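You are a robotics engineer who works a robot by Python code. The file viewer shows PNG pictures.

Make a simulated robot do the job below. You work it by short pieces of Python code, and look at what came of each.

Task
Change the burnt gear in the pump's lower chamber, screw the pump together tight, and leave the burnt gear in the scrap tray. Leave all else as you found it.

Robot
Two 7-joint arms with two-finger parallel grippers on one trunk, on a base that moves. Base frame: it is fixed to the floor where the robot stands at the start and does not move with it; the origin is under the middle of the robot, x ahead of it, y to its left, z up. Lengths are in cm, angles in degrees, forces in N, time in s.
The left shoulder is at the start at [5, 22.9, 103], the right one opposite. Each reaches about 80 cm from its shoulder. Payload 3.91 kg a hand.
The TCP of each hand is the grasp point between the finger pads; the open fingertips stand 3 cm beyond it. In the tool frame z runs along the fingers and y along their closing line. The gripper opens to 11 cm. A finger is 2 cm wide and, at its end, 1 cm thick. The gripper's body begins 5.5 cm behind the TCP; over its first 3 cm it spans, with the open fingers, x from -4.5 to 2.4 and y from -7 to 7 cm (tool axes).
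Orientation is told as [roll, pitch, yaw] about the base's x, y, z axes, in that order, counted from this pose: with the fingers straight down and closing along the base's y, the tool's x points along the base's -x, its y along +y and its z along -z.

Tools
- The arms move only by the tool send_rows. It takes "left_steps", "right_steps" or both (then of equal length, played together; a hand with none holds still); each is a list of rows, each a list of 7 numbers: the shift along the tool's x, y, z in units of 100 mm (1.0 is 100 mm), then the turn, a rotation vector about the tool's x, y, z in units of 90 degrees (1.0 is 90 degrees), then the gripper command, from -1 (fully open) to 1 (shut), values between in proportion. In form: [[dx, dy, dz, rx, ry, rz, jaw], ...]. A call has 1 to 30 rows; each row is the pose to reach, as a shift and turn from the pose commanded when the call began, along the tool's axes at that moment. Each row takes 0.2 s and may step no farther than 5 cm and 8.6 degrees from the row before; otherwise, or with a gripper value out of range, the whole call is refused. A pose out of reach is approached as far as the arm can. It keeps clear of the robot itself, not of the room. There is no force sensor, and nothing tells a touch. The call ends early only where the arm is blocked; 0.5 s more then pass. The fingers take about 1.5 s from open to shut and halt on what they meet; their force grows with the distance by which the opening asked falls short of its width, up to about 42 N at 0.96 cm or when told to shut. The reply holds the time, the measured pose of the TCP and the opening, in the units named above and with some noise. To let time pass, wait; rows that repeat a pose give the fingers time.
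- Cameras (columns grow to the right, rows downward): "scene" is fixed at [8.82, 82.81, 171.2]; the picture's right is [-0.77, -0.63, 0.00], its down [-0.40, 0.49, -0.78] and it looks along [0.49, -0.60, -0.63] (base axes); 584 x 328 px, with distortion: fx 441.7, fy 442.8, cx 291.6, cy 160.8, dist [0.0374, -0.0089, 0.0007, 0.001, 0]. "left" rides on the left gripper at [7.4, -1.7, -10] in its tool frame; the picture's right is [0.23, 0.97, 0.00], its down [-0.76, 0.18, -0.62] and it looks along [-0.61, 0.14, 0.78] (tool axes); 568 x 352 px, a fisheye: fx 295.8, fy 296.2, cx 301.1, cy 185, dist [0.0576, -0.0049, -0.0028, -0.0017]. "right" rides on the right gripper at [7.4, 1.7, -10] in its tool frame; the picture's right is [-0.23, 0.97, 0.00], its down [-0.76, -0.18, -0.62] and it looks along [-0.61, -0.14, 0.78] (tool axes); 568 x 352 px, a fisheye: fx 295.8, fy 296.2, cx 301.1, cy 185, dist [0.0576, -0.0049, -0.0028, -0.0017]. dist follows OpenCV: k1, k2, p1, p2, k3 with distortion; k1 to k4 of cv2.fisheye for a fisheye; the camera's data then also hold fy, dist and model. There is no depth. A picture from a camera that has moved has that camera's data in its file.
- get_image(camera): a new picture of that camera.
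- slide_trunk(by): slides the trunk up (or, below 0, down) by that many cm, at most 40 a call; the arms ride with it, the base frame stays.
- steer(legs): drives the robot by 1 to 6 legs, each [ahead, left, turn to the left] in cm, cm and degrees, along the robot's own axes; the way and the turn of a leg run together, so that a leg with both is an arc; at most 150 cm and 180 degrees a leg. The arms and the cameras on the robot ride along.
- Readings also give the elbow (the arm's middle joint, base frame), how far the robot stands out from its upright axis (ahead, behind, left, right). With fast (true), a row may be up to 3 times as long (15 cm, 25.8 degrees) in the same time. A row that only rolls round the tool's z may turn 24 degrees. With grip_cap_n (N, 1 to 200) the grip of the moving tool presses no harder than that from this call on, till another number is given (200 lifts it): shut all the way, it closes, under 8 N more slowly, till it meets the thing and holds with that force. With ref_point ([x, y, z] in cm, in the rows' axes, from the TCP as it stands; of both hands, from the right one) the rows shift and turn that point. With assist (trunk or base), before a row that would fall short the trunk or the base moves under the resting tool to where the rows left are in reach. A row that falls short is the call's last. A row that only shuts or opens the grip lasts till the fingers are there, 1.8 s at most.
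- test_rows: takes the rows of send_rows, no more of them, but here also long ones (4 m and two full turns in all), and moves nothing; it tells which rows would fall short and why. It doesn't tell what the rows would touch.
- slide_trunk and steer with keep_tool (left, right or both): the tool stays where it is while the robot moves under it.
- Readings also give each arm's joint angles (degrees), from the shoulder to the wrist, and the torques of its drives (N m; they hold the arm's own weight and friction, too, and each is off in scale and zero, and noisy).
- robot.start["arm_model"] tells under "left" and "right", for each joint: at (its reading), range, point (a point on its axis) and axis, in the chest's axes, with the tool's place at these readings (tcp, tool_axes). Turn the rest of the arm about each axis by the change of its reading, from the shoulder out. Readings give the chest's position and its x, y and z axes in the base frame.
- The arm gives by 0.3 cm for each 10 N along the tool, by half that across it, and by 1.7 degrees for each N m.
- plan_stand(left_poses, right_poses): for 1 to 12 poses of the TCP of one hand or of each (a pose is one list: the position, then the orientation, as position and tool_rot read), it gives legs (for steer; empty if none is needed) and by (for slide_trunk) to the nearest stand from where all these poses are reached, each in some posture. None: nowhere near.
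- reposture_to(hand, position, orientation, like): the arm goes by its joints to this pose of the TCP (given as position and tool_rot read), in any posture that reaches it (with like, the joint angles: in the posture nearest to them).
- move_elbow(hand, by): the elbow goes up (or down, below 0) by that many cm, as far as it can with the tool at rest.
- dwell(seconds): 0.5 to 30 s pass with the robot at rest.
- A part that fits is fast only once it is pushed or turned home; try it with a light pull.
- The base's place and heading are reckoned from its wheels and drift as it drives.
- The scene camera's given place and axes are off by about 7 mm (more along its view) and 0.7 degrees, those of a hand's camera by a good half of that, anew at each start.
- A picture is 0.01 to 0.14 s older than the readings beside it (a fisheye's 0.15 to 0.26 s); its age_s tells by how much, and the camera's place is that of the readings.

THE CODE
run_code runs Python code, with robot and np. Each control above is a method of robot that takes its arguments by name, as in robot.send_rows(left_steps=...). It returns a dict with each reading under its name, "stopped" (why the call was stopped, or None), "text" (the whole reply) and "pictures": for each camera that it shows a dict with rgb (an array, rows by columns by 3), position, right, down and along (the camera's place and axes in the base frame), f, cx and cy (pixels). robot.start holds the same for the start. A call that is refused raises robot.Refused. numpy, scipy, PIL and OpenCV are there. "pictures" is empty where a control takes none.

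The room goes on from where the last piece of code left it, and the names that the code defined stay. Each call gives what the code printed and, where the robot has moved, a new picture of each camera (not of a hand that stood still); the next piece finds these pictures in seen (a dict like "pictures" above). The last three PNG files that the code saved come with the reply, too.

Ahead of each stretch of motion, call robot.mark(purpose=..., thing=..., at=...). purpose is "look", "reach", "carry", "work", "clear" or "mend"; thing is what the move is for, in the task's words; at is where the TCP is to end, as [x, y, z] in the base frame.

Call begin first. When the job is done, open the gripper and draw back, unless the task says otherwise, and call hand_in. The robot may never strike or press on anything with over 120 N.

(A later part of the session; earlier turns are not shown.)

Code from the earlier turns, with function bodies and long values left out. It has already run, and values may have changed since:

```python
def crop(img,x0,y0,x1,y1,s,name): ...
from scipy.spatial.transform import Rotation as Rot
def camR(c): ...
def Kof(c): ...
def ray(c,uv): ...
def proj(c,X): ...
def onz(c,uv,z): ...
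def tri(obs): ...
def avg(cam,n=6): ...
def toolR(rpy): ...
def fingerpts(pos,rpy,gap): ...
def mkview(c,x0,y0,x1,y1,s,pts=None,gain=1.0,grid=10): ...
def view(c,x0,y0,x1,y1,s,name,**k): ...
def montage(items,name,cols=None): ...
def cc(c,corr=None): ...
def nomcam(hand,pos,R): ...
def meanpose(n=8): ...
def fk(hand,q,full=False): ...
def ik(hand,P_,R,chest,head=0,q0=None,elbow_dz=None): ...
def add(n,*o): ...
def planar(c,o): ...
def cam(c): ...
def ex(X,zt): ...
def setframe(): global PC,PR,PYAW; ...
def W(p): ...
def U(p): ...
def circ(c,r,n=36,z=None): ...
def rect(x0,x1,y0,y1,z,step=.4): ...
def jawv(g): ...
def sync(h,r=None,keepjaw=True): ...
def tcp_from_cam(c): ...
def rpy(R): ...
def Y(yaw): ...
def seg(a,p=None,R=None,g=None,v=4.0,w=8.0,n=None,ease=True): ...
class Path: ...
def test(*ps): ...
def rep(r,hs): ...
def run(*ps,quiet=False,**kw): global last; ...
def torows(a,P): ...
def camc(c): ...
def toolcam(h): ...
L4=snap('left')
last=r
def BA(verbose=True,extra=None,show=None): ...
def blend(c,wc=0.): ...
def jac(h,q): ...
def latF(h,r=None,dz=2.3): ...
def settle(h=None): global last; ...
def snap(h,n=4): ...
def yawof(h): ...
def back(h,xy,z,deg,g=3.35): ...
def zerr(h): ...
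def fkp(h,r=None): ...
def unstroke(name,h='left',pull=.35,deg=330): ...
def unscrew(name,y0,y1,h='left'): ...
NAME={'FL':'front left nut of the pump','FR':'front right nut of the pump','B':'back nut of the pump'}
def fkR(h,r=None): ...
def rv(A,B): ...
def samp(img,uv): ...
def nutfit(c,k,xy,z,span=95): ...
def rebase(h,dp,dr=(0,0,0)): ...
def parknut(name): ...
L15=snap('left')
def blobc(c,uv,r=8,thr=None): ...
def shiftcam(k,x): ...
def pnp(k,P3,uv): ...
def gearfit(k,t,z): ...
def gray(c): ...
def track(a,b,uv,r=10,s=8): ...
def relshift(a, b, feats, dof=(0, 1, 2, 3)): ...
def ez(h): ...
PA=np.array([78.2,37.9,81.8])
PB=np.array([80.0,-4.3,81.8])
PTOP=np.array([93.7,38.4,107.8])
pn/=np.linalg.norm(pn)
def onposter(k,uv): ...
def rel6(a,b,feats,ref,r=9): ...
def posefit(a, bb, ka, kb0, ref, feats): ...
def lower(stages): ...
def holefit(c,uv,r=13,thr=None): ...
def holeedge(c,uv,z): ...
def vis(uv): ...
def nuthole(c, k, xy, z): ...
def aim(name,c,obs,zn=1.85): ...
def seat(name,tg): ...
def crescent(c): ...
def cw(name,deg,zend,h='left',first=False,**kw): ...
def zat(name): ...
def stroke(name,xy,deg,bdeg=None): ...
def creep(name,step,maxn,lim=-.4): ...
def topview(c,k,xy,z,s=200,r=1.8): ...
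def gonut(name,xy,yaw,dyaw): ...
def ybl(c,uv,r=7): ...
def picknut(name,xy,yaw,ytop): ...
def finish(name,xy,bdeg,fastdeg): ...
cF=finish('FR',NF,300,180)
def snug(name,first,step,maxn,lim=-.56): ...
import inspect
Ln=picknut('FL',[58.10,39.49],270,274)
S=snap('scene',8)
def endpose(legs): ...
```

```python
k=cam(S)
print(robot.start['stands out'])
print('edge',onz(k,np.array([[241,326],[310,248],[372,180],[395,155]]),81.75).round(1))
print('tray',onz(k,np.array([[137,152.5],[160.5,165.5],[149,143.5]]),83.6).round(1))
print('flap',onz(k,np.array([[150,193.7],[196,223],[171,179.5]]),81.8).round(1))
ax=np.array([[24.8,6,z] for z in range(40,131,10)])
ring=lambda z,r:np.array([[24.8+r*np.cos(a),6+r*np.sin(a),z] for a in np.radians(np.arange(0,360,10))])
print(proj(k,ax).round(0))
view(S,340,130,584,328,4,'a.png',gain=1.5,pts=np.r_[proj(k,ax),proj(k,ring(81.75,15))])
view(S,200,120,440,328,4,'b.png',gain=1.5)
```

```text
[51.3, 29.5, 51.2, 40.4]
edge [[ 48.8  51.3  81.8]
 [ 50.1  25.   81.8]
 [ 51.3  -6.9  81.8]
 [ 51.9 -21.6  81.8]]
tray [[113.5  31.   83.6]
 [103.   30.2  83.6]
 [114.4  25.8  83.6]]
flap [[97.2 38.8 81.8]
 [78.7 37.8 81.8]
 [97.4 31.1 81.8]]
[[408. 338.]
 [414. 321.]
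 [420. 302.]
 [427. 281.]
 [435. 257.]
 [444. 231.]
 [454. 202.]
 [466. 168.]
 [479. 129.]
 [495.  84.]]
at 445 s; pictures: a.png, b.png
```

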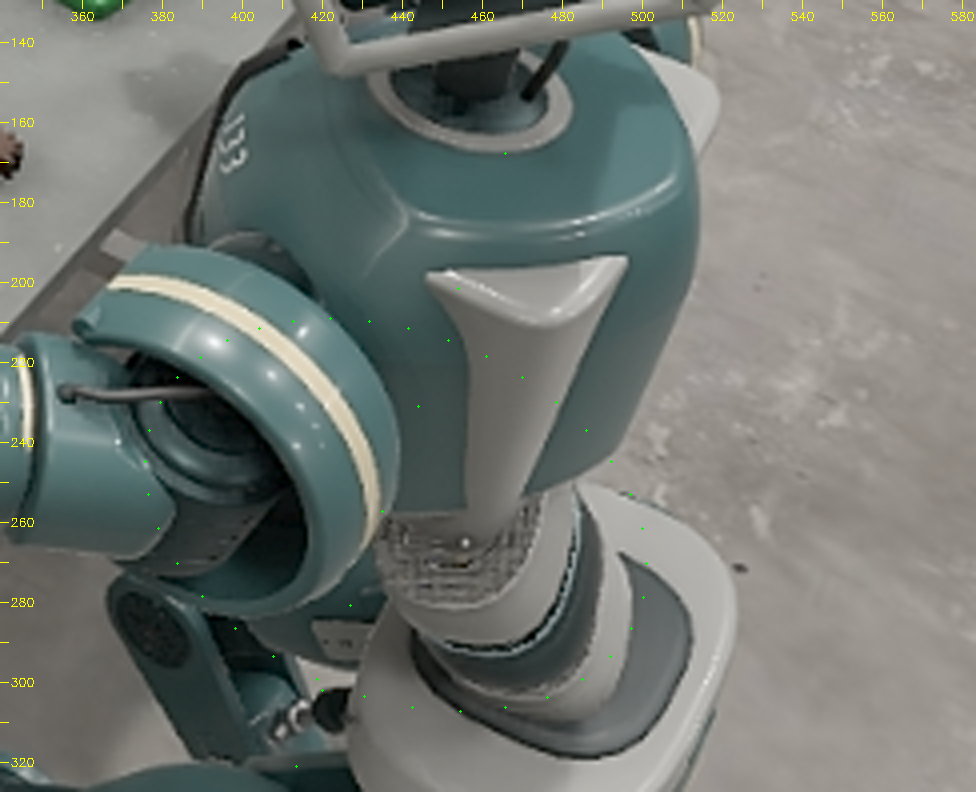

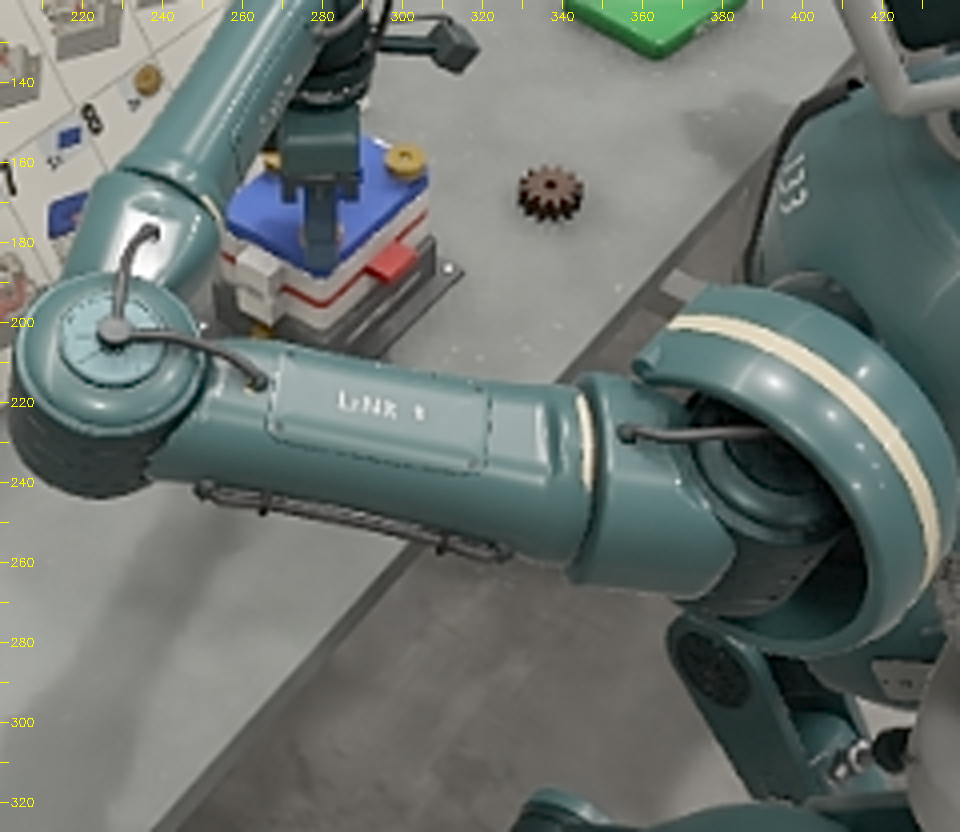

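```python
def TR(yaw,tilt):
    # fingers lean so that the camera side is uppermost
    return Y(yaw)@Rot.from_euler('y',tilt,degrees=True).as_matrix()
print(TR(152.8,40).round(2))
A0,B0,C0,D0=map(np.array,([78.5,37.9,81.8],[80,-4.3,81.8],[95.2,-3.6,107.9],[93.8,38.5,107.9]))
uu,vv=np.meshgrid(np.linspace(0,1,43),np.linspace(0,1,31))
POS=((1-vv)[...,None]*((1-uu)[...,None]*A0+uu[...,None]*B0)+vv[...,None]*((1-uu)[...,None]*D0+uu[...,None]*C0)).reshape(-1,3)
from scipy.spatial import cKDTree
TP=cKDTree(POS)
PU=np.array([[x,y,z] for x in np.linspace(61.5,74,13) for y in np.linspace(7.5,23,16) for z in np.linspace(82,93.8,8)]);TU=cKDTree(PU)
def body(pts,P_,R):
    S_,E,Wr=pts[1],pts[3],pts[5];out=[]
    for t in np.linspace(0,1,12): out.append([*(S_+(E-S_)*t),5.5]);out.append([*(E+(Wr-E)*t),4.8])
    out.append([*E,7.5]);out.append([*Wr,5.5])
    for z in (-16,-13,-10): out.append([*(P_+R@[0,0,z]),4.5])
    for x in (-3.5,1.4):
        for y in (-6,0,6): out.append([*(P_+R@[x,y,-7]),1.8])
    out.append([*(P_+R@[7.4,-1.7,-10]),3.5])
    for y in (-3.3,3.3): out.append([*(P_+R@[0,y,1.5]),1.2]);out.append([*(P_+R@[0,y,-2.5]),1.6])
    return np.array(out)
def clr(pts,P_,R):
    b=body(pts,np.array(P_),R);return np.round([(TP.query(b[:,:3])[0]-b[:,3]).min(),(TU.query(b[:,:3])[0]-b[:,3]).min(),(b[:-4,2]-b[:-4,3]).min()-81.75],1)
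qn=np.array(last['left_joint angles'])
for base in ([29.5,41,-60],[29.5,47,-60],[30,45,-50],[30,48,-70]):
  for yaw,tilt in ((90,-35),(90,-45),(105,-45),(75,-45),(90,35),(90,45),(105,45),(75,45)):
    R=TR(yaw,tilt)
    if R[1,2]>0: continue
    G=np.array([108,26.5,83.1]);P_=G-R[:,2]*2.8
    o=[]
    for ez_ in (-5,0,6):
        q,e,pts=ik('left',P_,R,np.array([base[0],base[1],103.]),base[2],q0=[100,90,-90,60,-60,60,0],elbow_dz=ez_)
        o.append((round(e,1),clr(pts,P_,R).tolist()))
    print(base,yaw,tilt,o,q.round(0))
```

```text
[[ 0.68 -0.46  0.57]
 [-0.35 -0.89 -0.29]
 [ 0.64  0.   -0.77]]
[29.5, 41, -60] 90 35 [(np.float64(0.0), [4.8, 22.3, 5.6]), (np.float64(0.0), [4.4, 22.6, 5.6]), (np.float64(0.1), [3.2, 22.7, 5.6])] [ 120.   70. -147.   50.  -30.   60.  -71.]
[29.5, 41, -60] 90 45 [(np.float64(0.0), [7.2, 22.7, 4.0]), (np.float64(0.0), [6.7, 22.8, 4.0]), (np.float64(0.1), [5.7, 22.8, 4.0])] [ 119.   74. -147.   51.  -19.   57.  -80.]
[29.5, 41, -60] 105 45 [(np.float64(0.0), [6.5, 22.9, 4.0]), (np.float64(0.0), [6.1, 22.9, 4.0]), (np.float64(0.3), [5.7, 22.9, 4.0])] [ 130.   82. -147.   67.  -42.   43.  -53.]
[29.5, 41, -60] 75 45 [(np.float64(0.0), [2.9, 18.8, 4.0]), (np.float64(0.0), [2.9, 20.4, 4.0]), (np.float64(0.6), [3.4, 21.7, 4.0])] [ 105.   64. -147.   31.   -2.   76.  -98.]
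[29.5, 47, -60] 90 35 [(np.float64(0.0), [5.3, 25.6, 5.6]), (np.float64(0.0), [4.9, 27.3, 5.6]), (np.float64(0.1), [3.5, 27.2, 5.6])] [ 113.   60. -147.   44.  -20.   59.  -71.]
[29.5, 47, -60] 90 45 [(np.float64(0.0), [8.0, 27.5, 4.0]), (np.float64(0.0), [7.4, 27.8, 4.0]), (np.float64(0.1), [6.2, 27.7, 4.0])] [ 113.   64. -147.   47.  -10.   54.  -80.]
[29.5, 47, -60] 105 45 [(np.float64(0.0), [7.1, 26.0, 4.0]), (np.float64(0.0), [6.7, 26.0, 4.0]), (np.float64(0.1), [5.9, 26.0, 4.0])] [ 122.   71. -147.   64.  -31.   37.  -54.]
[29.5, 47, -60] 75 45 [(np.float64(0.5), [3.6, 19.6, 4.0]), (np.float64(0.5), [3.5, 21.0, 4.0]), (np.float64(1.0), [4.6, 23.8, 4.0])] [ 101.   56. -147.   27.    3.   74.  -96.]
[30, 45, -50] 90 35 [(np.float64(0.0), [4.1, 23.1, 5.6]), (np.float64(0.0), [3.9, 25.3, 5.6]), (np.float64(0.3), [2.7, 25.3, 5.6])] [ 105.   44. -147.   35.  -10.   61.  -74.]
[30, 45, -50] 90 45 [(np.float64(0.0), [7.2, 26.6, 4.0]), (np.float64(0.0), [6.7, 27.7, 4.0]), (np.float64(0.3), [5.4, 27.3, 4.0])] [ 105.   49. -147.   40.    1.   57.  -84.]
[30, 45, -50] 105 45 [(np.float64(0.0), [6.9, 26.0, 4.0]), (np.float64(0.0), [6.5, 26.0, 4.0]), (np.float64(0.0), [5.3, 26.0, 4.0])] [ 113.   55. -147.   58.  -13.   37.  -64.]
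[30, 45, -50] 75 45 [(np.float64(1.5), [3.7, 20.0, 4.0]), (np.float64(1.5), [3.7, 21.0, 4.0]), (np.float64(1.8), [4.3, 23.2, 4.0])] [  97.   43. -147.   22.    7.   74.  -95.]
[30, 48, -70] 90 35 [(np.float64(0.0), [6.0, 24.8, 5.6]), (np.float64(0.0), [5.6, 25.1, 5.6]), (np.float64(0.3), [4.8, 25.1, 5.6])] [ 129.   80. -147.   53.  -42.   61.  -63.]
[30, 48, -70] 90 45 [(np.float64(0.0), [8.5, 25.1, 4.0]), (np.float64(0.0), [8.0, 25.2, 4.0]), (np.float64(0.5), [7.3, 25.2, 4.0])] [ 129.   84. -147.   53.  -33.   57.  -72.]
[30, 48, -70] 105 45 [(np.float64(0.2), [7.2, 25.2, 4.0]), (np.float64(0.0), [6.8, 25.2, 4.0]), (np.float64(0.0), [5.8, 25.2, 4.0])] [ -2. 103. -26.  71. -27.  34. -58.]
[30, 48, -70] 75 45 [(np.float64(0.0), [6.3, 23.5, 4.0]), (np.float64(0.0), [5.8, 24.4, 4.0]), (np.float64(0.3), [5.3, 24.5, 4.0])] [ 112.   73. -147.   35.   -9.   73.  -94.]
at 445 s; pictures: none, as the robot has not moved
```

```python
print(onz(k,np.array([[0,327],[0,280],[60,327],[0,240]]),81.75).round(0))
pics=[(n,v) for n,v in list(globals().items()) if isinstance(v,dict) and v.get('name')=='left' and 'cmd' in v]
for n,v in pics:
    print(n,v['cmd']['p'].round(0),rpy(v['cmd']['R']).round(0),v.get('stand'),end=' | ')
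view(S,0,150,300,328,3,'a.png',gain=1.5)
c=snap('left',4);view(c,0,0,568,352,2,'b.png',gain=1.3)
```

```text
[[ 89.  84.  82.]
 [101.  78.  82.]
 [ 79.  76.  82.]
 [113.  73.  82.]]
c [65. 20. 96.] [ 0.  0. 50.] None | L2 [65. 20. 98.] [  0.   0. -55.] None | L3 [65. 20. 96.] [  0.   0. -38.] None | L4 [65. 20. 96.] [  0.   0. 107.] None | L5 [65. 20. 96.] [  0.   0. 107.] None | L6 [65. 20. 96.] [  0.   0. -95.] None | L7 [65. 20. 96.] [  0.   0. -80.] None | L8 [65. 20. 96.] [  0.   0. -80.] None | L9 [65. 20. 96.] [  0.   0. -80.] None | L10 [58. 40. 86.] [  0.   0. -90.] None | L11 [65. 10. 98.] [  0.   0. -55.] None | La [65. 10. 96.] [-12.   1. 113.] None | L13 [65. 10. 97.] [  0.   0. 114.] None | L14 [72. 15. 98.] [  0.   0. -42.] None | L15 [65. 12. 97.] [ 0.  0. 56.] None | L16 [65. 12. 98.] [ 0.  0. 56.] None | L17 [72. 15. 98.] [  0.   0. -42.] None | L18 [67. 15. 98.] [  0.   0. -87.] None | Lcov0 [67. 15. 96.] [  0.   0. -87.] None | Lcov1 [ 67.  15. 100.] [  0.   0. -87.] None | Lcov2 [68. 33. 86.] [  0.   0. -87.] None | Lcov3 [68. 33. 90.] [  0.   0. -87.] None | L19 [68. 12. 98.] [  0.   0. -87.] None | L13b [65. 10. 97.] [  0.   0. 114.] None | Ls0 [68. 12. 90.] [  0.   0. -87.] None | Ls1 [68. 12. 91.] [  0.   0. -87.] None | Ls2 [68. 12. 98.] [  0.   0. -87.] None | Ls3 [68. 48. 86.] [  0.   0. -87.] None | x [72. 15. 96.] [  0.   0. -46.] None | Ls4 [68. 12. 98.] [  0.   0. -87.] None | Ls5 [68. 12. 90.] [  0.   0. -87.] None | Lblk [68. 12. 94.] [  0.   0. -87.] None | Ls6 [68. 12. 96.] [  0.   0. -87.] None | Lb [68. 12. 95.] [  0.   0. -87.] None | Lq [68. 12. 96.] [  0.   0. -87.] None | Ls7 [68. 12. 95.] [  0.   0. -87.] None | L20 [68. 12. 98.] [  0.   0. -87.] None | L21 [68. 33. 89.] [  0.   0. -87.] None | L22 [68. 33. 88.] [  0.   0. -87.]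 None | L23 [ 67.  15. 100.] [  0.   0. -87.] None | L24 [67. 15. 95.] [  0.   0. -87.] None | L25 [58. 30. 87.] [  0.   0. -90.] None | Ln [ 65.  20. 100.] [  0.   0. -86.] None | Lm [65. 20. 96.] [  0.   0. -86.] None | c0 [72. 15. 96.] [  0.   0. -36.] None | c1 [72. 15. 96.] [  0.   0. -46.] None | c2 [72. 15. 96.] [  0.   0. -39.] None | c3 [72. 15. 96.] [  0.   0. -46.] None | Lg [58. 35. 87.] [  0.   0. -86.] None | cF [65. 10. 96.] [0. 0. 6.] None | Lg2 [58. 39. 87.] [  0.   0. -90.] None |
at 445 s; pictures: a.png, b.png
```

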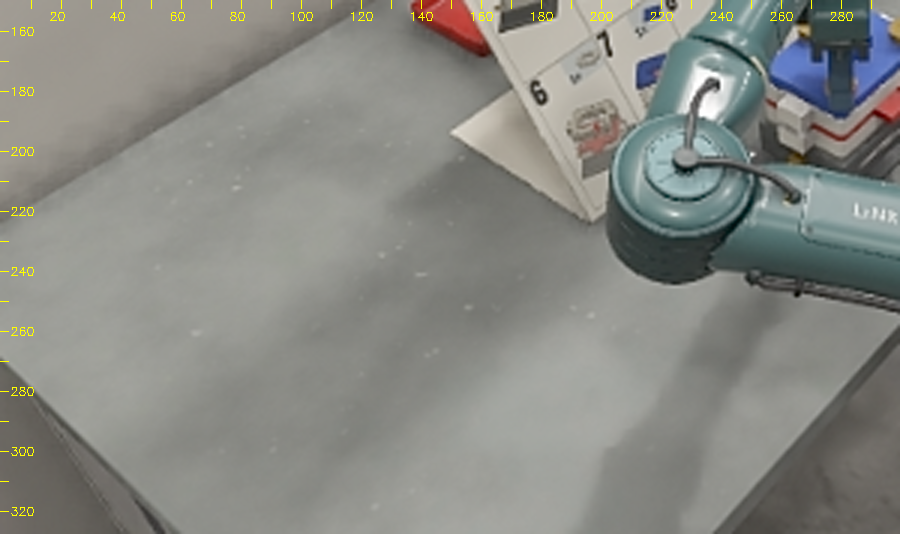

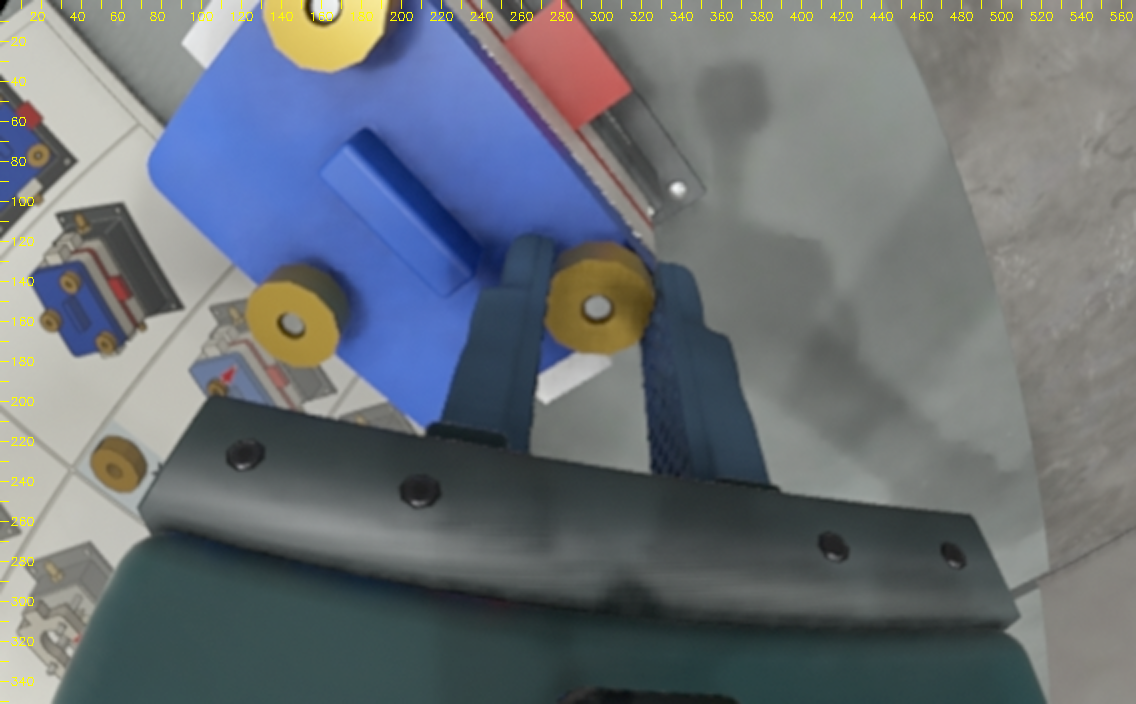

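```python
print(onz(camc(c),np.array([[510,298],[540,282],[567,268]]),0).round(0))
print(onz(camc(c),np.array([[522,340],[515,260],[500,170]]),81.75).round(0))
view(L15,0,0,568,352,2,'a.png',gain=1.3);view(L4,0,0,568,352,2,'b.png',gain=1.3)
view(cF,0,0,568,352,2,'c.png',gain=1.3)
```

```text
[[ 33. 294.   0.]
 [  2. 292.   0.]
 [-27. 295.   0.]]
[[ 52. 117.  82.]
 [ 52.  62.  82.]
 [ 51.  41.  82.]]
at 445 s; pictures: a.png, b.png, c.png
```

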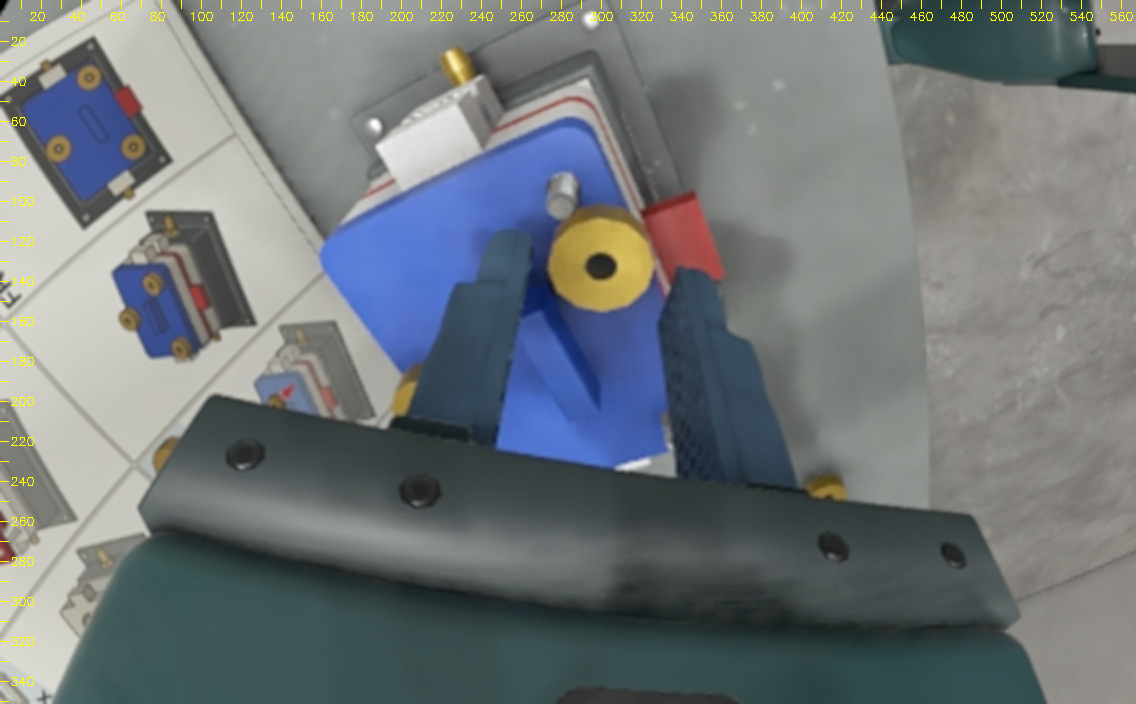

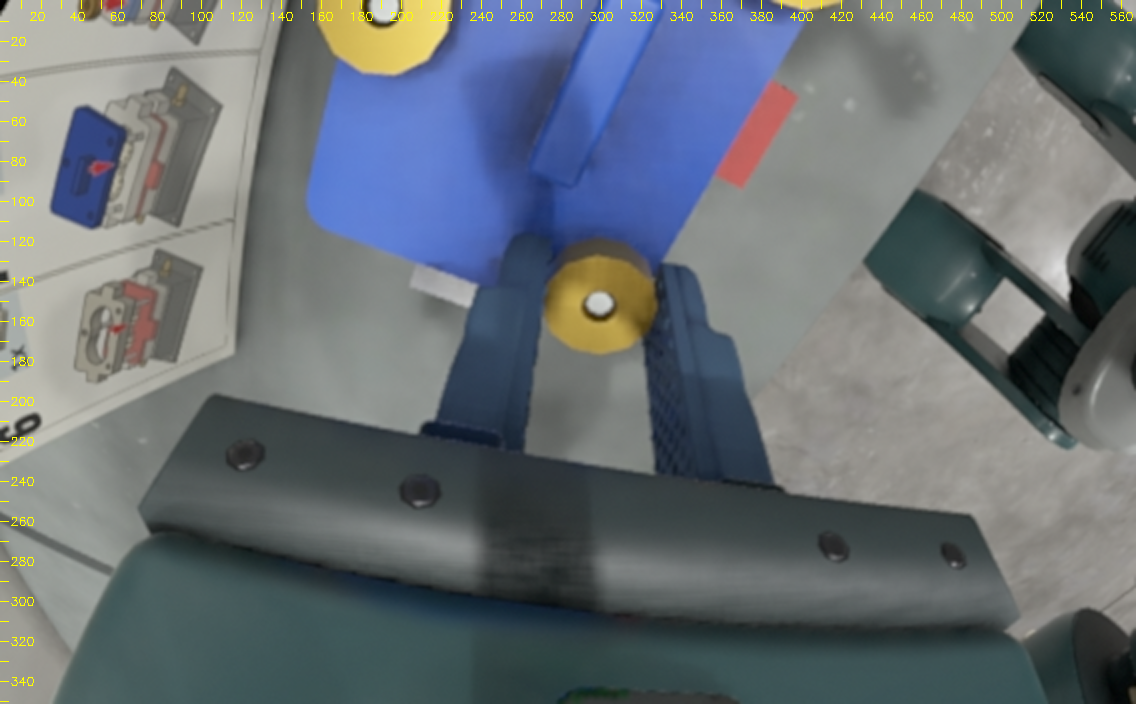

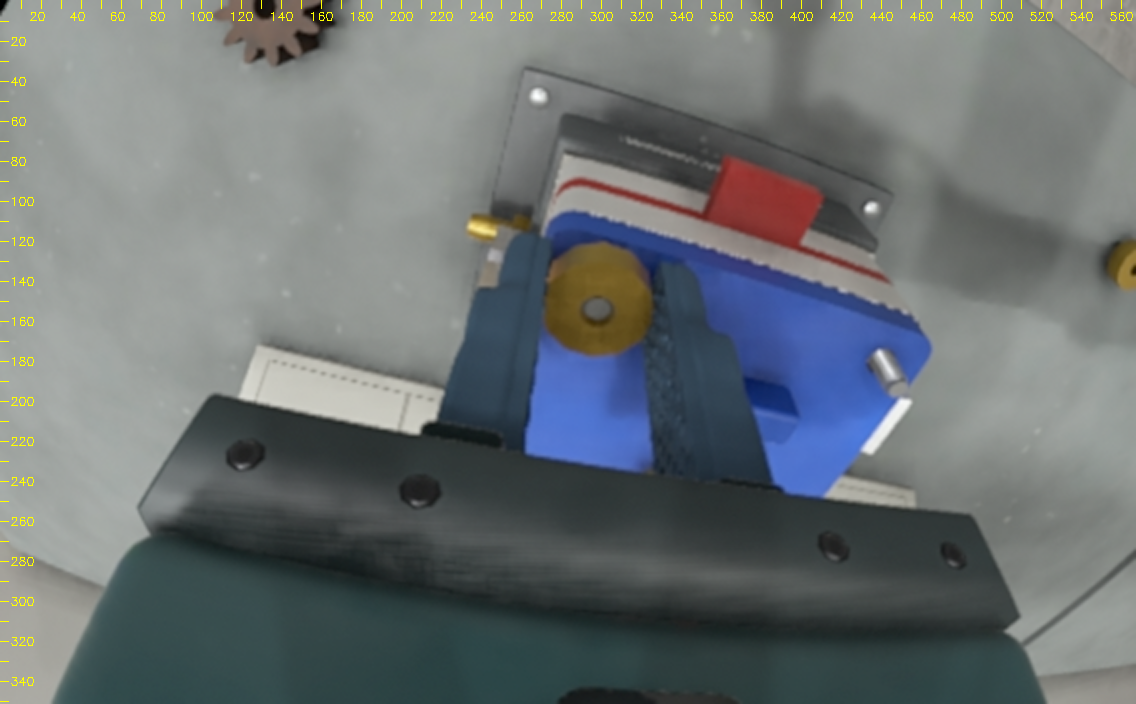

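```python
print('gear by scene',onz(k,np.array([336.8,165.7]),83.6).round(2))
def sim(p,base=(24.8,5.98,0),q=None,cz=103.,every=1,show=True):
    q=np.array(last['left_joint angles'] if q is None else q,float);out=[]
    for i,(P_,R,g) in enumerate(p.P):
        q,e,pts=ik('left',P_,R,np.array([base[0],base[1],cz]),base[2],q0=q)
        if show and (i%every==0 or i==len(p.P)-1): print(i,P_.round(1),'q',q.round(0),'e',round(e,1),'elb',pts[3].round(0),'clr',clr(pts,P_,R))
    return q
GB=np.array([62.0,-4.0])
for yaw in (122.8,152.8):
    R=TR(yaw,45);u=R[:2,2]/np.linalg.norm(R[:2,2]);T=GB-1.41*u
    p=Path('left').grip(3.35).by([0,0,3],n=2).curve([[64,19,100.5],[T[0],T[1]+1,100],[*T,90.5]],R=R,g=6.4,v=2.5,r=5,t0=.05,t1=.85)
    p.to([*T,84.9],v=1.2)
    print(yaw,len(p.P));sim(p,every=2);test(p)
```

```text
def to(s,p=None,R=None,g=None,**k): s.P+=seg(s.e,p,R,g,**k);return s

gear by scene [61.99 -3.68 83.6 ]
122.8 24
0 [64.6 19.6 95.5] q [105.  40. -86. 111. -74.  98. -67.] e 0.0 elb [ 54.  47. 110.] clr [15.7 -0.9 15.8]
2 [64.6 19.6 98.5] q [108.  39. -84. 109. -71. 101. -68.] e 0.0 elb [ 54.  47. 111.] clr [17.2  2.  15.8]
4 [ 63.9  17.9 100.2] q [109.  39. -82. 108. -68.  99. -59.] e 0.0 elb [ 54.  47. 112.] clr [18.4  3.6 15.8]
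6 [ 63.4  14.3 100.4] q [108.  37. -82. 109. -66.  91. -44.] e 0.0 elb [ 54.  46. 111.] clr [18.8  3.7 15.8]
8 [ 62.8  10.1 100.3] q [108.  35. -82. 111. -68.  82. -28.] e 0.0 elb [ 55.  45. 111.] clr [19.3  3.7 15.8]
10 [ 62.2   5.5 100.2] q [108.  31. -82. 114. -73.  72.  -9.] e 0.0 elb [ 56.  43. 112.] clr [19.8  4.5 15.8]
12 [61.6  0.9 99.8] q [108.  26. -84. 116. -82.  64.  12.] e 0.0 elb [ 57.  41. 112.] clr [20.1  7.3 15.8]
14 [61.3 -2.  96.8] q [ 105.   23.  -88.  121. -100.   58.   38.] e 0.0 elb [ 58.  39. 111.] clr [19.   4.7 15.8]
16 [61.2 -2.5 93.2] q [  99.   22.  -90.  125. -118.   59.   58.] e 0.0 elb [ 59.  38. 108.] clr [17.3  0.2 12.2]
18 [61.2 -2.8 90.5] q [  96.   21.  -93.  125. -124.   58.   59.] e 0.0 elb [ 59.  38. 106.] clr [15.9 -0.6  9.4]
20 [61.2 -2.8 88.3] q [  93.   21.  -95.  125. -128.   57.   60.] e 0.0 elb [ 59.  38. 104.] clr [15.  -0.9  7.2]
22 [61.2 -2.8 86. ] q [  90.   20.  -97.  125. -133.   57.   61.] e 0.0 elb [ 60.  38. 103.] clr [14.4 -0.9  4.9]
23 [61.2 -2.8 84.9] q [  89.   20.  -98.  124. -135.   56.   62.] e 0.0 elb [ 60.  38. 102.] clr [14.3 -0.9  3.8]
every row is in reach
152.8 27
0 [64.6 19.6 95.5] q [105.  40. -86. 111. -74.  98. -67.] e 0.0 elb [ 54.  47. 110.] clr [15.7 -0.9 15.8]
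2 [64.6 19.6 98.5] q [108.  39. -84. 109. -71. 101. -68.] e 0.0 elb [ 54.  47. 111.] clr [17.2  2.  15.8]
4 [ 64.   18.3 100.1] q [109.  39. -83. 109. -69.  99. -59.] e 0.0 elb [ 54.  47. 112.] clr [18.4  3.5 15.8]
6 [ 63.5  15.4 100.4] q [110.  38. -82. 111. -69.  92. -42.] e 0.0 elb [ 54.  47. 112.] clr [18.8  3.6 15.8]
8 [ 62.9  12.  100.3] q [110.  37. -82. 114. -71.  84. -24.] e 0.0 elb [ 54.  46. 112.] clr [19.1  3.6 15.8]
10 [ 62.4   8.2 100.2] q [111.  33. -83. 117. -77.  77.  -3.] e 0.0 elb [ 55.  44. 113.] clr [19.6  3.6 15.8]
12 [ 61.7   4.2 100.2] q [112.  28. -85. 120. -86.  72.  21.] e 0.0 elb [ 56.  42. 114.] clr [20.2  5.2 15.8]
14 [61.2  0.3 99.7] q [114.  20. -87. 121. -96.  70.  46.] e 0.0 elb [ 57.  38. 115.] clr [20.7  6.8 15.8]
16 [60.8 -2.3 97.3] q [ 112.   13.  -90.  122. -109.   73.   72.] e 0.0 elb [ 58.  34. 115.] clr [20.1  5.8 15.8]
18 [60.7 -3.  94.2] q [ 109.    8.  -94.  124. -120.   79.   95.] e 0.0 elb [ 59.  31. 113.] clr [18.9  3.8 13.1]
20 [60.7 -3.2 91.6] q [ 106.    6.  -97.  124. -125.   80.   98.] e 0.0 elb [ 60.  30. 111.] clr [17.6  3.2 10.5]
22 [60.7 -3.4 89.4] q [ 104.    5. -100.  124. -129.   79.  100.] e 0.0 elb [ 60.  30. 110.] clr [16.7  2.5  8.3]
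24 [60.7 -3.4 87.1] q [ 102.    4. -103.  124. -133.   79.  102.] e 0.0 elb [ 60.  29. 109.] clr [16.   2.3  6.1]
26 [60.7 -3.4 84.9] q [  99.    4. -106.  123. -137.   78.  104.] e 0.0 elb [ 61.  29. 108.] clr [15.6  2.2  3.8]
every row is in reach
at 445 s; pictures: scene
```

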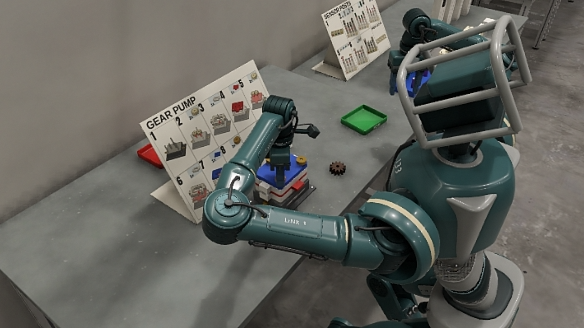

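```python
for uv in ([386,188],[392,168],[400,146]):
    print(uv,[onz(k,np.array(uv,float),z).round(1).tolist() for z in (90,95,100,105,110)])
print(jac('left',[99,4,-106,123,-137,78,104])[2] if True else 0)
q,e,pts=ik('left',[60.7,-3.4,84.9],TR(152.8,45),np.array([24.8,5.98,103]),0,q0=[99,4,-106,123,-137,78,104]);print(pts.round(1))
```

```text
[386, 188] [[42.9, 1.8, 90.0], [40.8, 6.9, 95.0], [38.7, 11.9, 100.0], [36.6, 17.0, 105.0], [34.5, 22.0, 110.0]]
[392, 168] [[45.7, -6.3, 90.0], [43.4, -0.8, 95.0], [41.2, 4.8, 100.0], [38.9, 10.4, 105.0], [36.6, 15.9, 110.0]]
[400, 146] [[48.8, -16.5, 90.0], [46.4, -10.4, 95.0], [43.9, -4.2, 100.0], [41.4, 2.0, 105.0], [38.9, 8.2, 110.0]]
[ 36.14197556  -9.20270922 -18.26716662]
[[ 29.8  22.4 103. ]
 [ 29.8  28.9 103. ]
 [ 39.   29.4 104.5]
 [ 60.5  28.8 107.5]
 [ 58.   19.8 104.6]
 [ 48.8   2.7  98.3]
 [ 52.2   1.   94.4]]
at 445 s; pictures: none, as the robot has not moved
```

```python
RG=TR(152.8,38);ug=RG[:2,2]/np.linalg.norm(RG[:2,2]);T=np.array([62.0,-3.9])-1.3*ug
robot.mark(purpose='clear',thing=NAME['FL'],at=[64.57,19.62,98.5])
run(Path('left').grip(3.35).by([0,0,3],n=2),quiet=True)
robot.mark(purpose='reach',thing='burnt gear',at=[*T,85.0])
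p=Path('left').curve([[64.3,18.5,100.5],[T[0],T[1]+1,100],[*T,89.5]],R=RG,g=6.4,v=2.6,r=5,t0=.05,t1=.85)
run(p);settle();Lb0=snap('left',6)
kk=camc(Lb0);g0=proj(kk,np.array([[62,-3.9,83.6]]));print(g0)
view(Lb0,int(g0[0,0])-60,max(0,int(g0[0,1])-60),int(g0[0,0])+60,int(g0[0,1])+60,8,'a.png',pts=g0,gain=1.5)
```

```text
left t 450.2 [60.77, -3.29, 89.72] [0.0, 38.2, 152.5] err [-0.07  0.02  0.22] [-0.1 -0.2 -0.3] gap 6.34 
   q [112.5, 4.4, -102.8, 120.5, -115.9, 70.2, 97.9] tq [10.34, 1.52, 4.92, -2.2, -0.63, 0.12, -0.04] elb [58.65, 29.37, 114.29] chest z 103.1
[[289.25201934 156.82704922]]
at 451 s; pictures: scene, left, a.png
```

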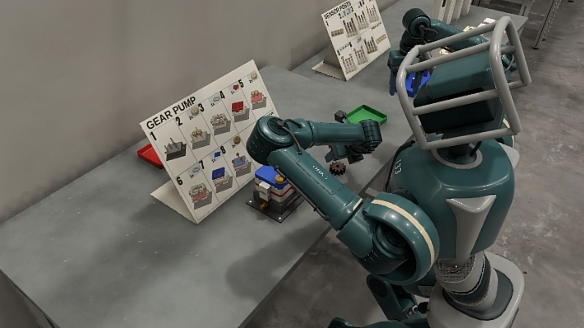

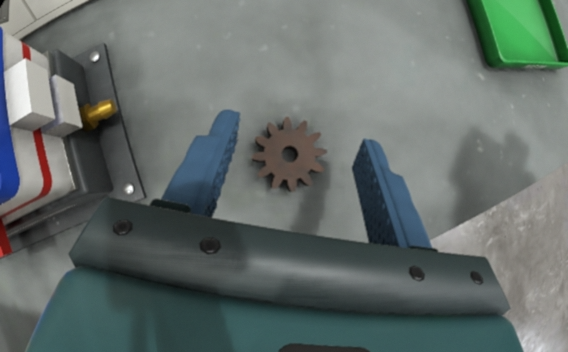

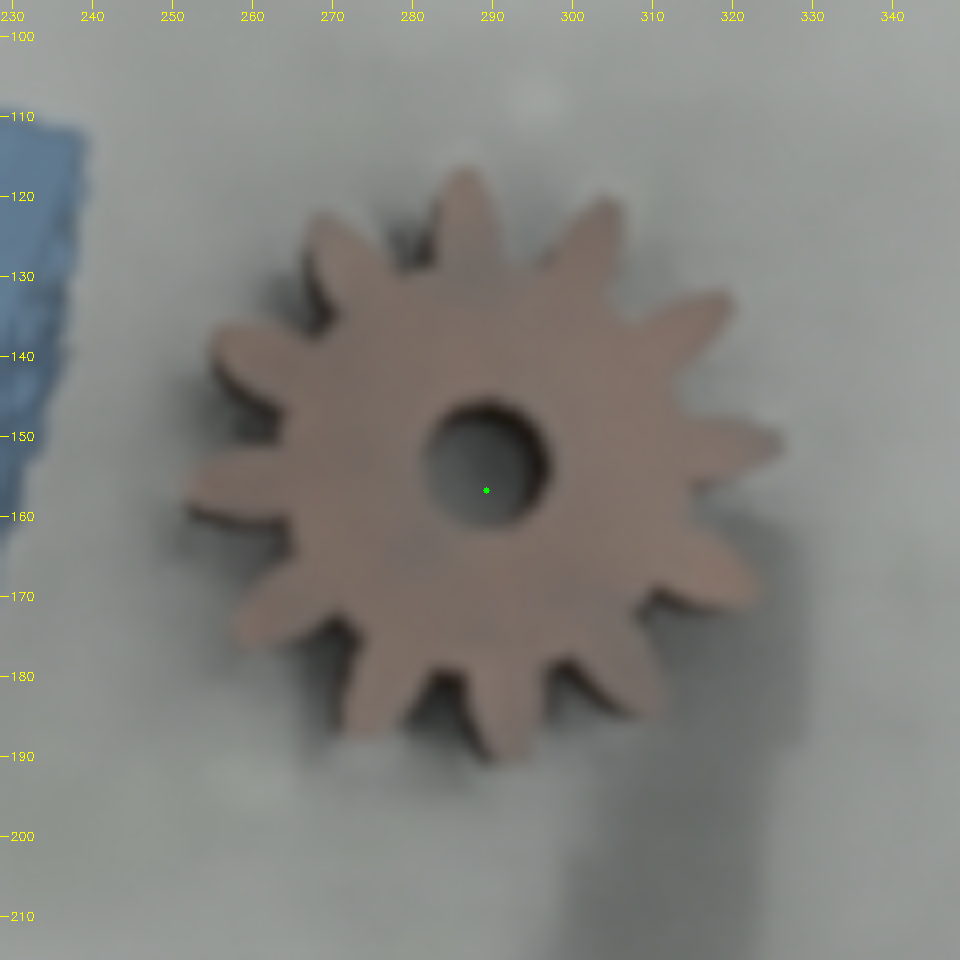

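```python
tips=np.array([[286.6,116.3],[304.8,120.2],[319.8,132.7],[326.2,151],[323.5,170],[310.5,184.8],[292.3,190.8],[273.5,187.5],[258.8,175.3],[251.5,157],[255.2,137.5],[268.2,122]])
gc,gr,ga=gearfit(kk,tips,83.6);print(gc.round(2),gr,ga,'gaps at',(ga+15)%30, onz(kk,np.array([289.3,153.5]),83.6).round(2))
view(seen['scene'] if False else snap('scene',6),230,110,400,240,6,'a.png',gain=1.2)
```

```text
[62.2  -3.98 83.6 ] 2.3984075473420896 17.684716454693017 gaps at 2.6847164546930173 [62.2  -3.97 83.6 ]
at 451 s; pictures: a.png
```

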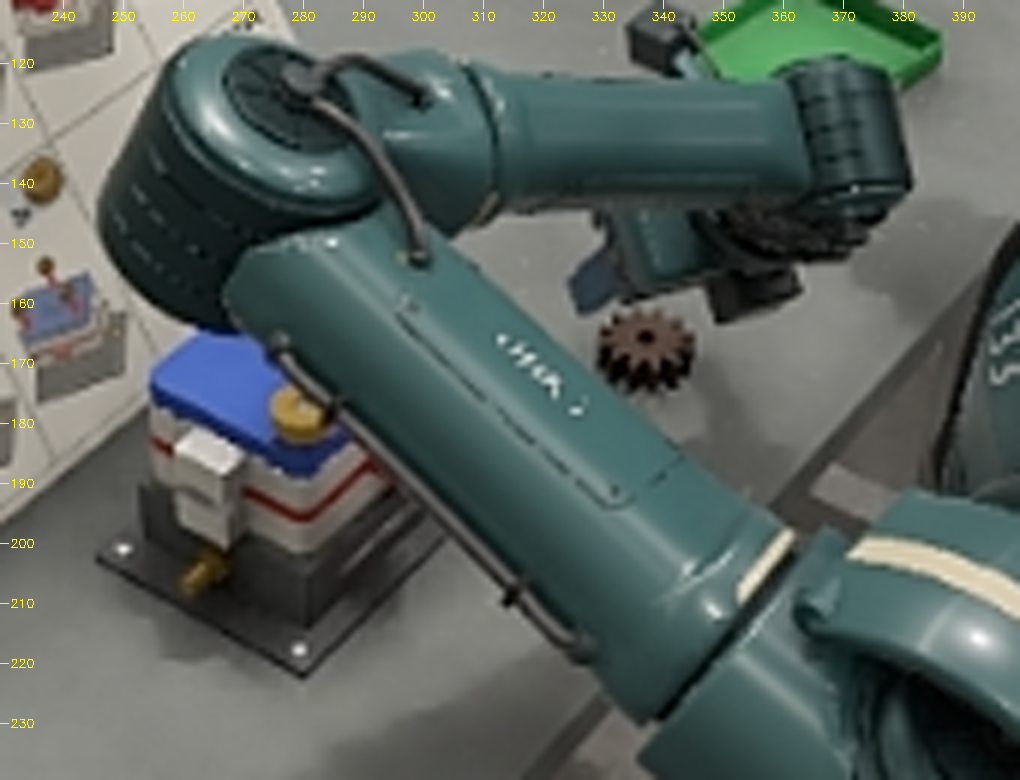

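```python
T=gc[:2]-1.3*ug
robot.mark(purpose='reach',thing='burnt gear',at=[*T,85.0])
run(Path('left').to([*T,85.0],v=1.2,g=6.0))
run(Path('left').grip(0),grip_cap_n=35);Lb1=snap('left',2)
assert 4.3<last['left_finger_gap']<5
robot.mark(purpose='carry',thing='burnt gear to the scrap tray',at=[104,50,97])
run(Path('left').by([0,0,.5],n=1).by([0,0,2],n=2));Lb2=snap('left',2)
view(Lb1,200,60,400,240,4,'a.png',gain=1.3);view(Lb2,200,60,400,240,4,'b.png',gain=1.3)
```

```text
left t 451.8 [61.0, -3.37, 85.24] [-0.1, 38.2, 152.5] err [-0.04  0.01  0.24] [-0.  -0.2 -0.2] gap 5.99 
   q [107.7, 2.3, -108.6, 119.9, -124.0, 68.8, 102.1] tq [10.07, 0.98, 4.68, -1.36, -0.64, 0.29, 0.02] elb [59.53, 28.02, 112.12] chest z 103.12
left t 452.8 [60.98, -3.39, 85.23] [-0.1, 38.2, 152.5] err [-0.06 -0.01  0.23] [-0.  -0.2 -0.2] gap 4.66 
   q [107.6, 2.3, -108.6, 119.9, -124.0, 68.9, 102.1] tq [10.77, 1.56, 5.03, -1.09, -0.55, 0.14, -0.02] elb [60.0, 28.26, 112.15] chest z 103.11
left t 453.9 [61.09, -3.36, 87.74] [-0.1, 38.2, 152.5] err [0.05 0.02 0.24] [-0.  -0.2 -0.2] gap 4.66 
   q [110.0, 3.5, -105.4, 120.0, -119.7, 69.6, 99.5] tq [10.88, 1.98, 5.31, -1.53, -0.66, 0.21, -0.02] elb [59.0, 29.02, 113.38] chest z 103.11
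at 454 s; pictures: scene, left, a.png, b.png
```

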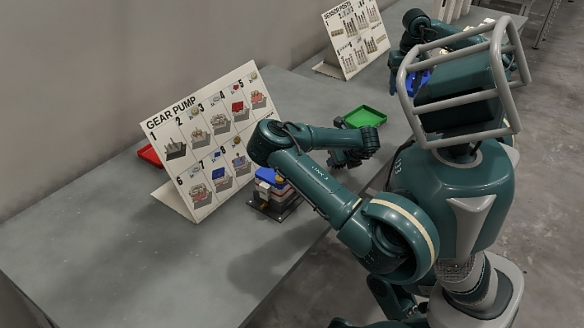

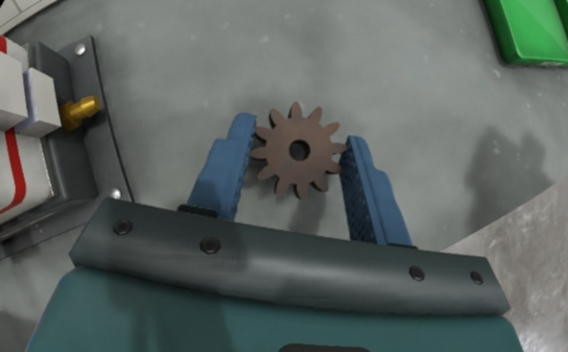

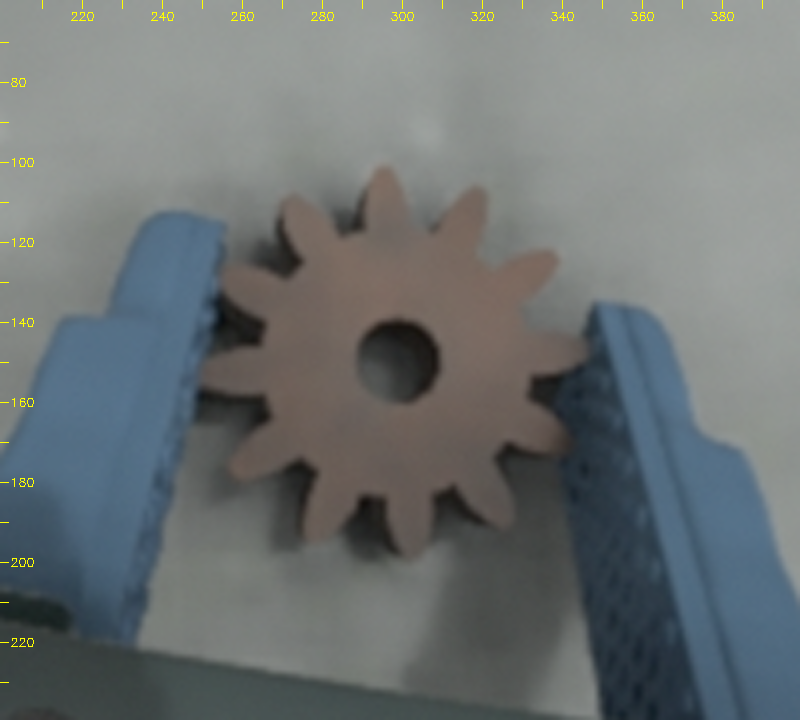

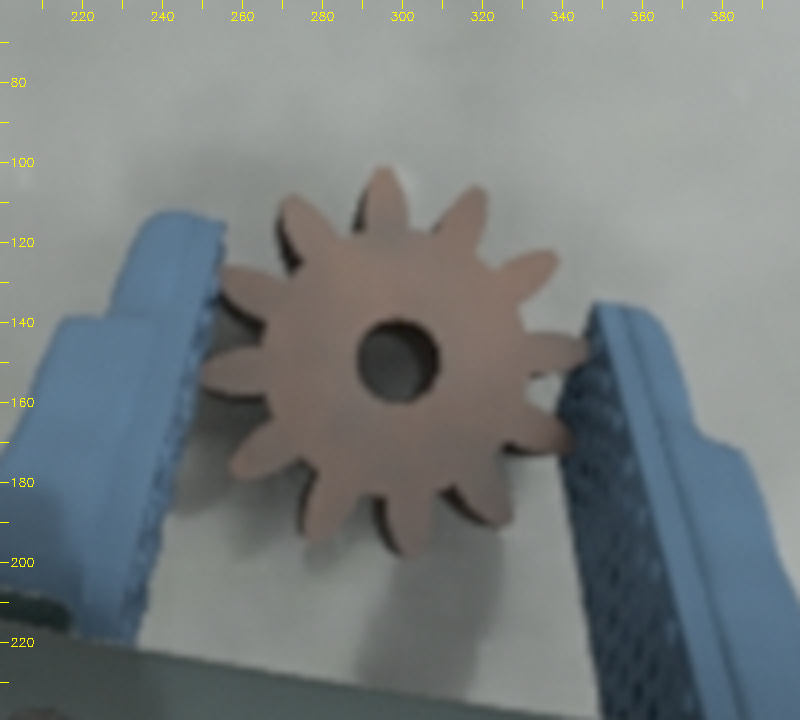

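```python
BS=np.array([30.,47.,-55.]);b0=np.array([24.8,5.98,0.])
Rz=lambda a:Rot.from_euler('z',a,degrees=True).as_matrix()
PRE=np.array([101.,53.,97.])
rel=Rz(-BS[2])@(PRE-[BS[0],BS[1],0]);P0=rel+[b0[0],b0[1],0];print(rel,P0)
pc=Path('left').curve([[61.5,-3,100.8],[70,18,101],[70,45,99.5],P0],R=TR(152.8,41),v=3.4,r=7)
q1=sim(pc,every=3);test(pc)
# along the drive
tr=np.radians(BS[2]);s_,c_=np.sin(tr)/tr,(1-np.cos(tr))/tr;d=BS[:2]-b0[:2]
leg=[(s_*d[0]+c_*d[1])/(s_*s_+c_*c_),(-c_*d[0]+s_*d[1])/(s_*s_+c_*c_),BS[2]];print(leg,endpose([leg]))
for t in (.25,.5,.75,1):
    b=endpose([np.array(leg)*t]);P_=Rz(b[2])@rel+[b[0],b[1],0];R=Rz(b[2])@TR(152.8,41)
    q,e,pts=ik('left',P_,R,np.array([b[0],b[1],103]),b[2],q0=q1);print(b,P_.round(0),pts[3].round(0),clr(pts,P_,R))
class PP: pass
pp=PP();R=TR(97.8,41);pp.P=[(PRE+(np.array([106,40,92])-PRE)*t,R,0) for t in np.linspace(0,1,4)]+[(np.array([107.5,30,88.]),R,0),(np.array([107.5,28,85.4]),R,0)]
sim(pp,base=BS,q=q1)
```

```text
[35.80901472 61.60125376 97.        ] [60.60901472 67.58125376 97.        ]
0 [61.1 -3.3 89.2] q [ 112.    4. -103.  120. -117.   70.   98.] e 0.0 elb [ 59.  29. 114.] clr [16.4  2.6  9. ]
3 [61.3 -3.1 95.1] q [ 117.    7.  -97.  119. -107.   72.   91.] e 0.0 elb [ 58.  31. 117.] clr [18.9  4.5 14.9]
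6 [ 63.    0.8 100.5] q [121.  17. -92. 119. -99.  73.  81.] e 0.0 elb [ 56.  36. 118.] clr [20.   5.7 15.8]
9 [ 66.2   8.6 100.9] q [119.  33. -93. 124. -99.  71.  69.] e 0.0 elb [ 53.  44. 116.] clr [17.3  4.8 15.8]
12 [ 69.2  17.4 100.9] q [118.  50. -94. 125. -96.  68.  53.] e 0.0 elb [ 49.  51. 113.] clr [14.4  4.8 15.8]
15 [ 70.   27.  100.5] q [117.  67. -95. 124. -91.  67.  34.] e 0.0 elb [ 42.  57. 109.] clr [13.2  4.4 15.8]
18 [ 70.   36.7 100. ] q [116.  81. -95. 119. -85.  67.  13.] e 0.0 elb [ 36.  59. 106.] clr [12.7 10.3 15.8]
21 [69.1 45.9 99.3] q [116.  91. -95. 111. -79.  70.  -6.] e 0.0 elb [ 31.  60. 104.] clr [16.3 18.8 14.3]
24 [66.3 53.8 98.5] q [116.  99. -94. 103. -74.  74. -21.] e 0.0 elb [ 28.  60. 102.] clr [21.4 26.5 12.4]
27 [63.5 60.6 97.8] q [117. 103. -94.  94. -71.  79. -34.] e 0.0 elb [ 26.  60. 101.] clr [27.2 28.  11.4]
30 [61.2 66.  97.2] q [118. 104. -93.  83. -70.  84. -45.] e 0.0 elb [ 25.  59. 100.] clr [32.3 28.  11.1]
31 [60.6 67.6 97. ] q [118. 104. -93.  80. -69.  85. -48.] e 0.0 elb [ 25.  59. 100.] clr [33.8 28.  11.2]
every row is in reach
[np.float64(-14.893759419893712), np.float64(40.31647545352604), np.float64(-55.0)] [ 29.7  47.  -54.9]
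[ 22.1  16.4 -13.6] [71. 68. 97.] [ 35.  68. 100.] [29.1 28.3 11.2]
[ 22.2  27.1 -27.4] [82. 65. 97.] [ 47.  74. 100.] [23.9 28.6 11.2]
[ 24.8  37.5 -41.2] [92. 60. 97.] [ 60.  78. 100.] [18.8 29.3 11.2]
[ 29.7  47.  -54.9] [101.  53.  97.] [ 74.  77. 100.] [14.5 30.3 11.2]
0 [101.  53.  97.] q [118. 104. -93.  80. -69.  85. -48.] e 0.0 elb [ 74.  77. 100.] clr [14.5 30.2 11.2]
1 [102.7  48.7  95.3] q [115.  98. -98.  78. -67.  78. -47.] e 0.0 elb [ 76.  75. 102.] clr [11.9 30.2 12.5]
2 [104.3  44.3  93.7] q [ 112.   91. -102.   74.  -64.   71.  -48.] e 0.0 elb [ 78.  73. 103.] clr [ 9.7 30.2 13.1]
3 [106.  40.  92.] q [ 108.   84. -104.   68.  -60.   65.  -49.] e 0.0 elb [ 80.  69. 104.] clr [ 9.  30.2 11.4]
4 [107.5  30.   88. ] q [  97.   68. -104.   55.  -53.   56.  -51.] e 0.0 elb [ 82.  61. 104.] clr [ 6.8 27.   7.4]
5 [107.5  28.   85.4] q [  93.   64. -104.   52.  -51.   53.  -52.] e 0.0 elb [ 83.  59. 103.] clr [ 6.1 26.4  4.8]
at 454 s; pictures: scene
```

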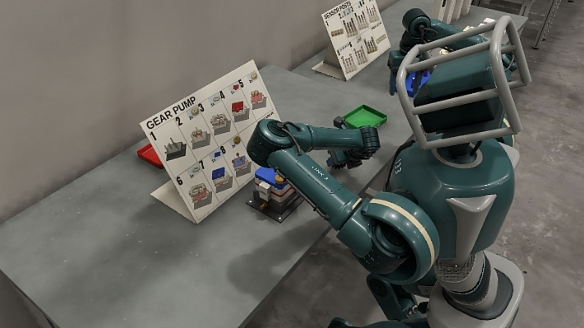

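```python
robot.mark(purpose='carry',thing='burnt gear to the scrap tray',at=list(P0))
pc=Path('left').curve([[61.5,-3,100.8],[70,18,101],[70,45,99.5],P0],R=TR(152.8,41),v=3.65,r=7);print(len(pc.P))
run(pc);print(last['stands out'],last['robot x, y, heading'])
```

```text
30
left t 460.4 [60.88, 67.55, 97.18] [0.2, 40.9, 152.9] err [ 0.27 -0.03  0.18] [-0.1  0.2 -0. ] gap 4.66 
   q [118.9, 103.1, -94.3, 79.5, -69.7, 85.4, -47.7] tq [3.13, -6.54, 5.84, 1.16, 0.44, -0.61, 0.02] elb [25.94, 59.27, 100.51] chest z 103.11
[39.9, 29.5, 72.8, 58.9] [24.62, 5.95, 0.1]
at 460 s; pictures: scene, left
```

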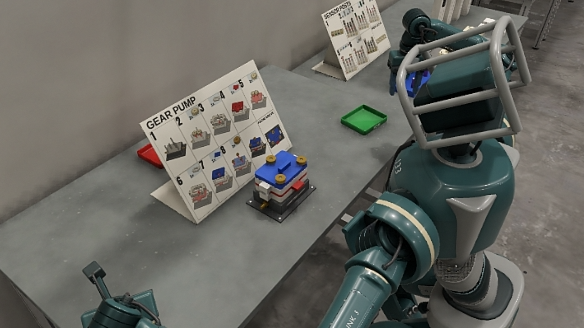

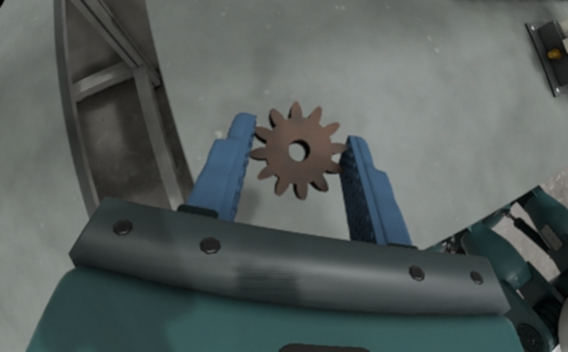

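```python
Lc=snap('left',6);kc=camc(Lc)
for uv in ([137,72],[178,200],[158,84],[100,10],[77,93]):
    print(uv,[onz(kc,np.array(uv,float),z).round(0).tolist() for z in (0,15,25,40,60,81.75)])
view(Lc,0,0,284,240,4,'a.png',gain=1.6);view(Lc,380,150,568,352,4,'b.png',gain=1.6)
S2=snap('scene',8);view(S2,235,130,335,230,9,'c.png',gain=1.2)
```

```text
[137, 72] [[121.0, 102.0, 0.0], [112.0, 97.0, 15.0], [107.0, 94.0, 25.0], [99.0, 90.0, 40.0], [88.0, 84.0, 60.0], [76.0, 78.0, 82.0]]
[178, 200] [[67.0, 98.0, 0.0], [66.0, 94.0, 15.0], [65.0, 91.0, 25.0], [64.0, 87.0, 40.0], [63.0, 82.0, 60.0], [62.0, 77.0, 82.0]]
[158, 84] [[112.0, 94.0, 0.0], [105.0, 91.0, 15.0], [101.0, 89.0, 25.0], [93.0, 85.0, 40.0], [84.0, 81.0, 60.0], [74.0, 76.0, 82.0]]
[100, 10] [[158.0, 115.0, 0.0], [145.0, 109.0, 15.0], [136.0, 104.0, 25.0], [123.0, 98.0, 40.0], [105.0, 90.0, 60.0], [85.0, 81.0, 82.0]]
[77, 93] [[122.0, 130.0, 0.0], [113.0, 121.0, 15.0], [108.0, 116.0, 25.0], [99.0, 108.0, 40.0], [88.0, 97.0, 60.0], [76.0, 85.0, 82.0]]
at 460 s; pictures: a.png, b.png, c.png
```

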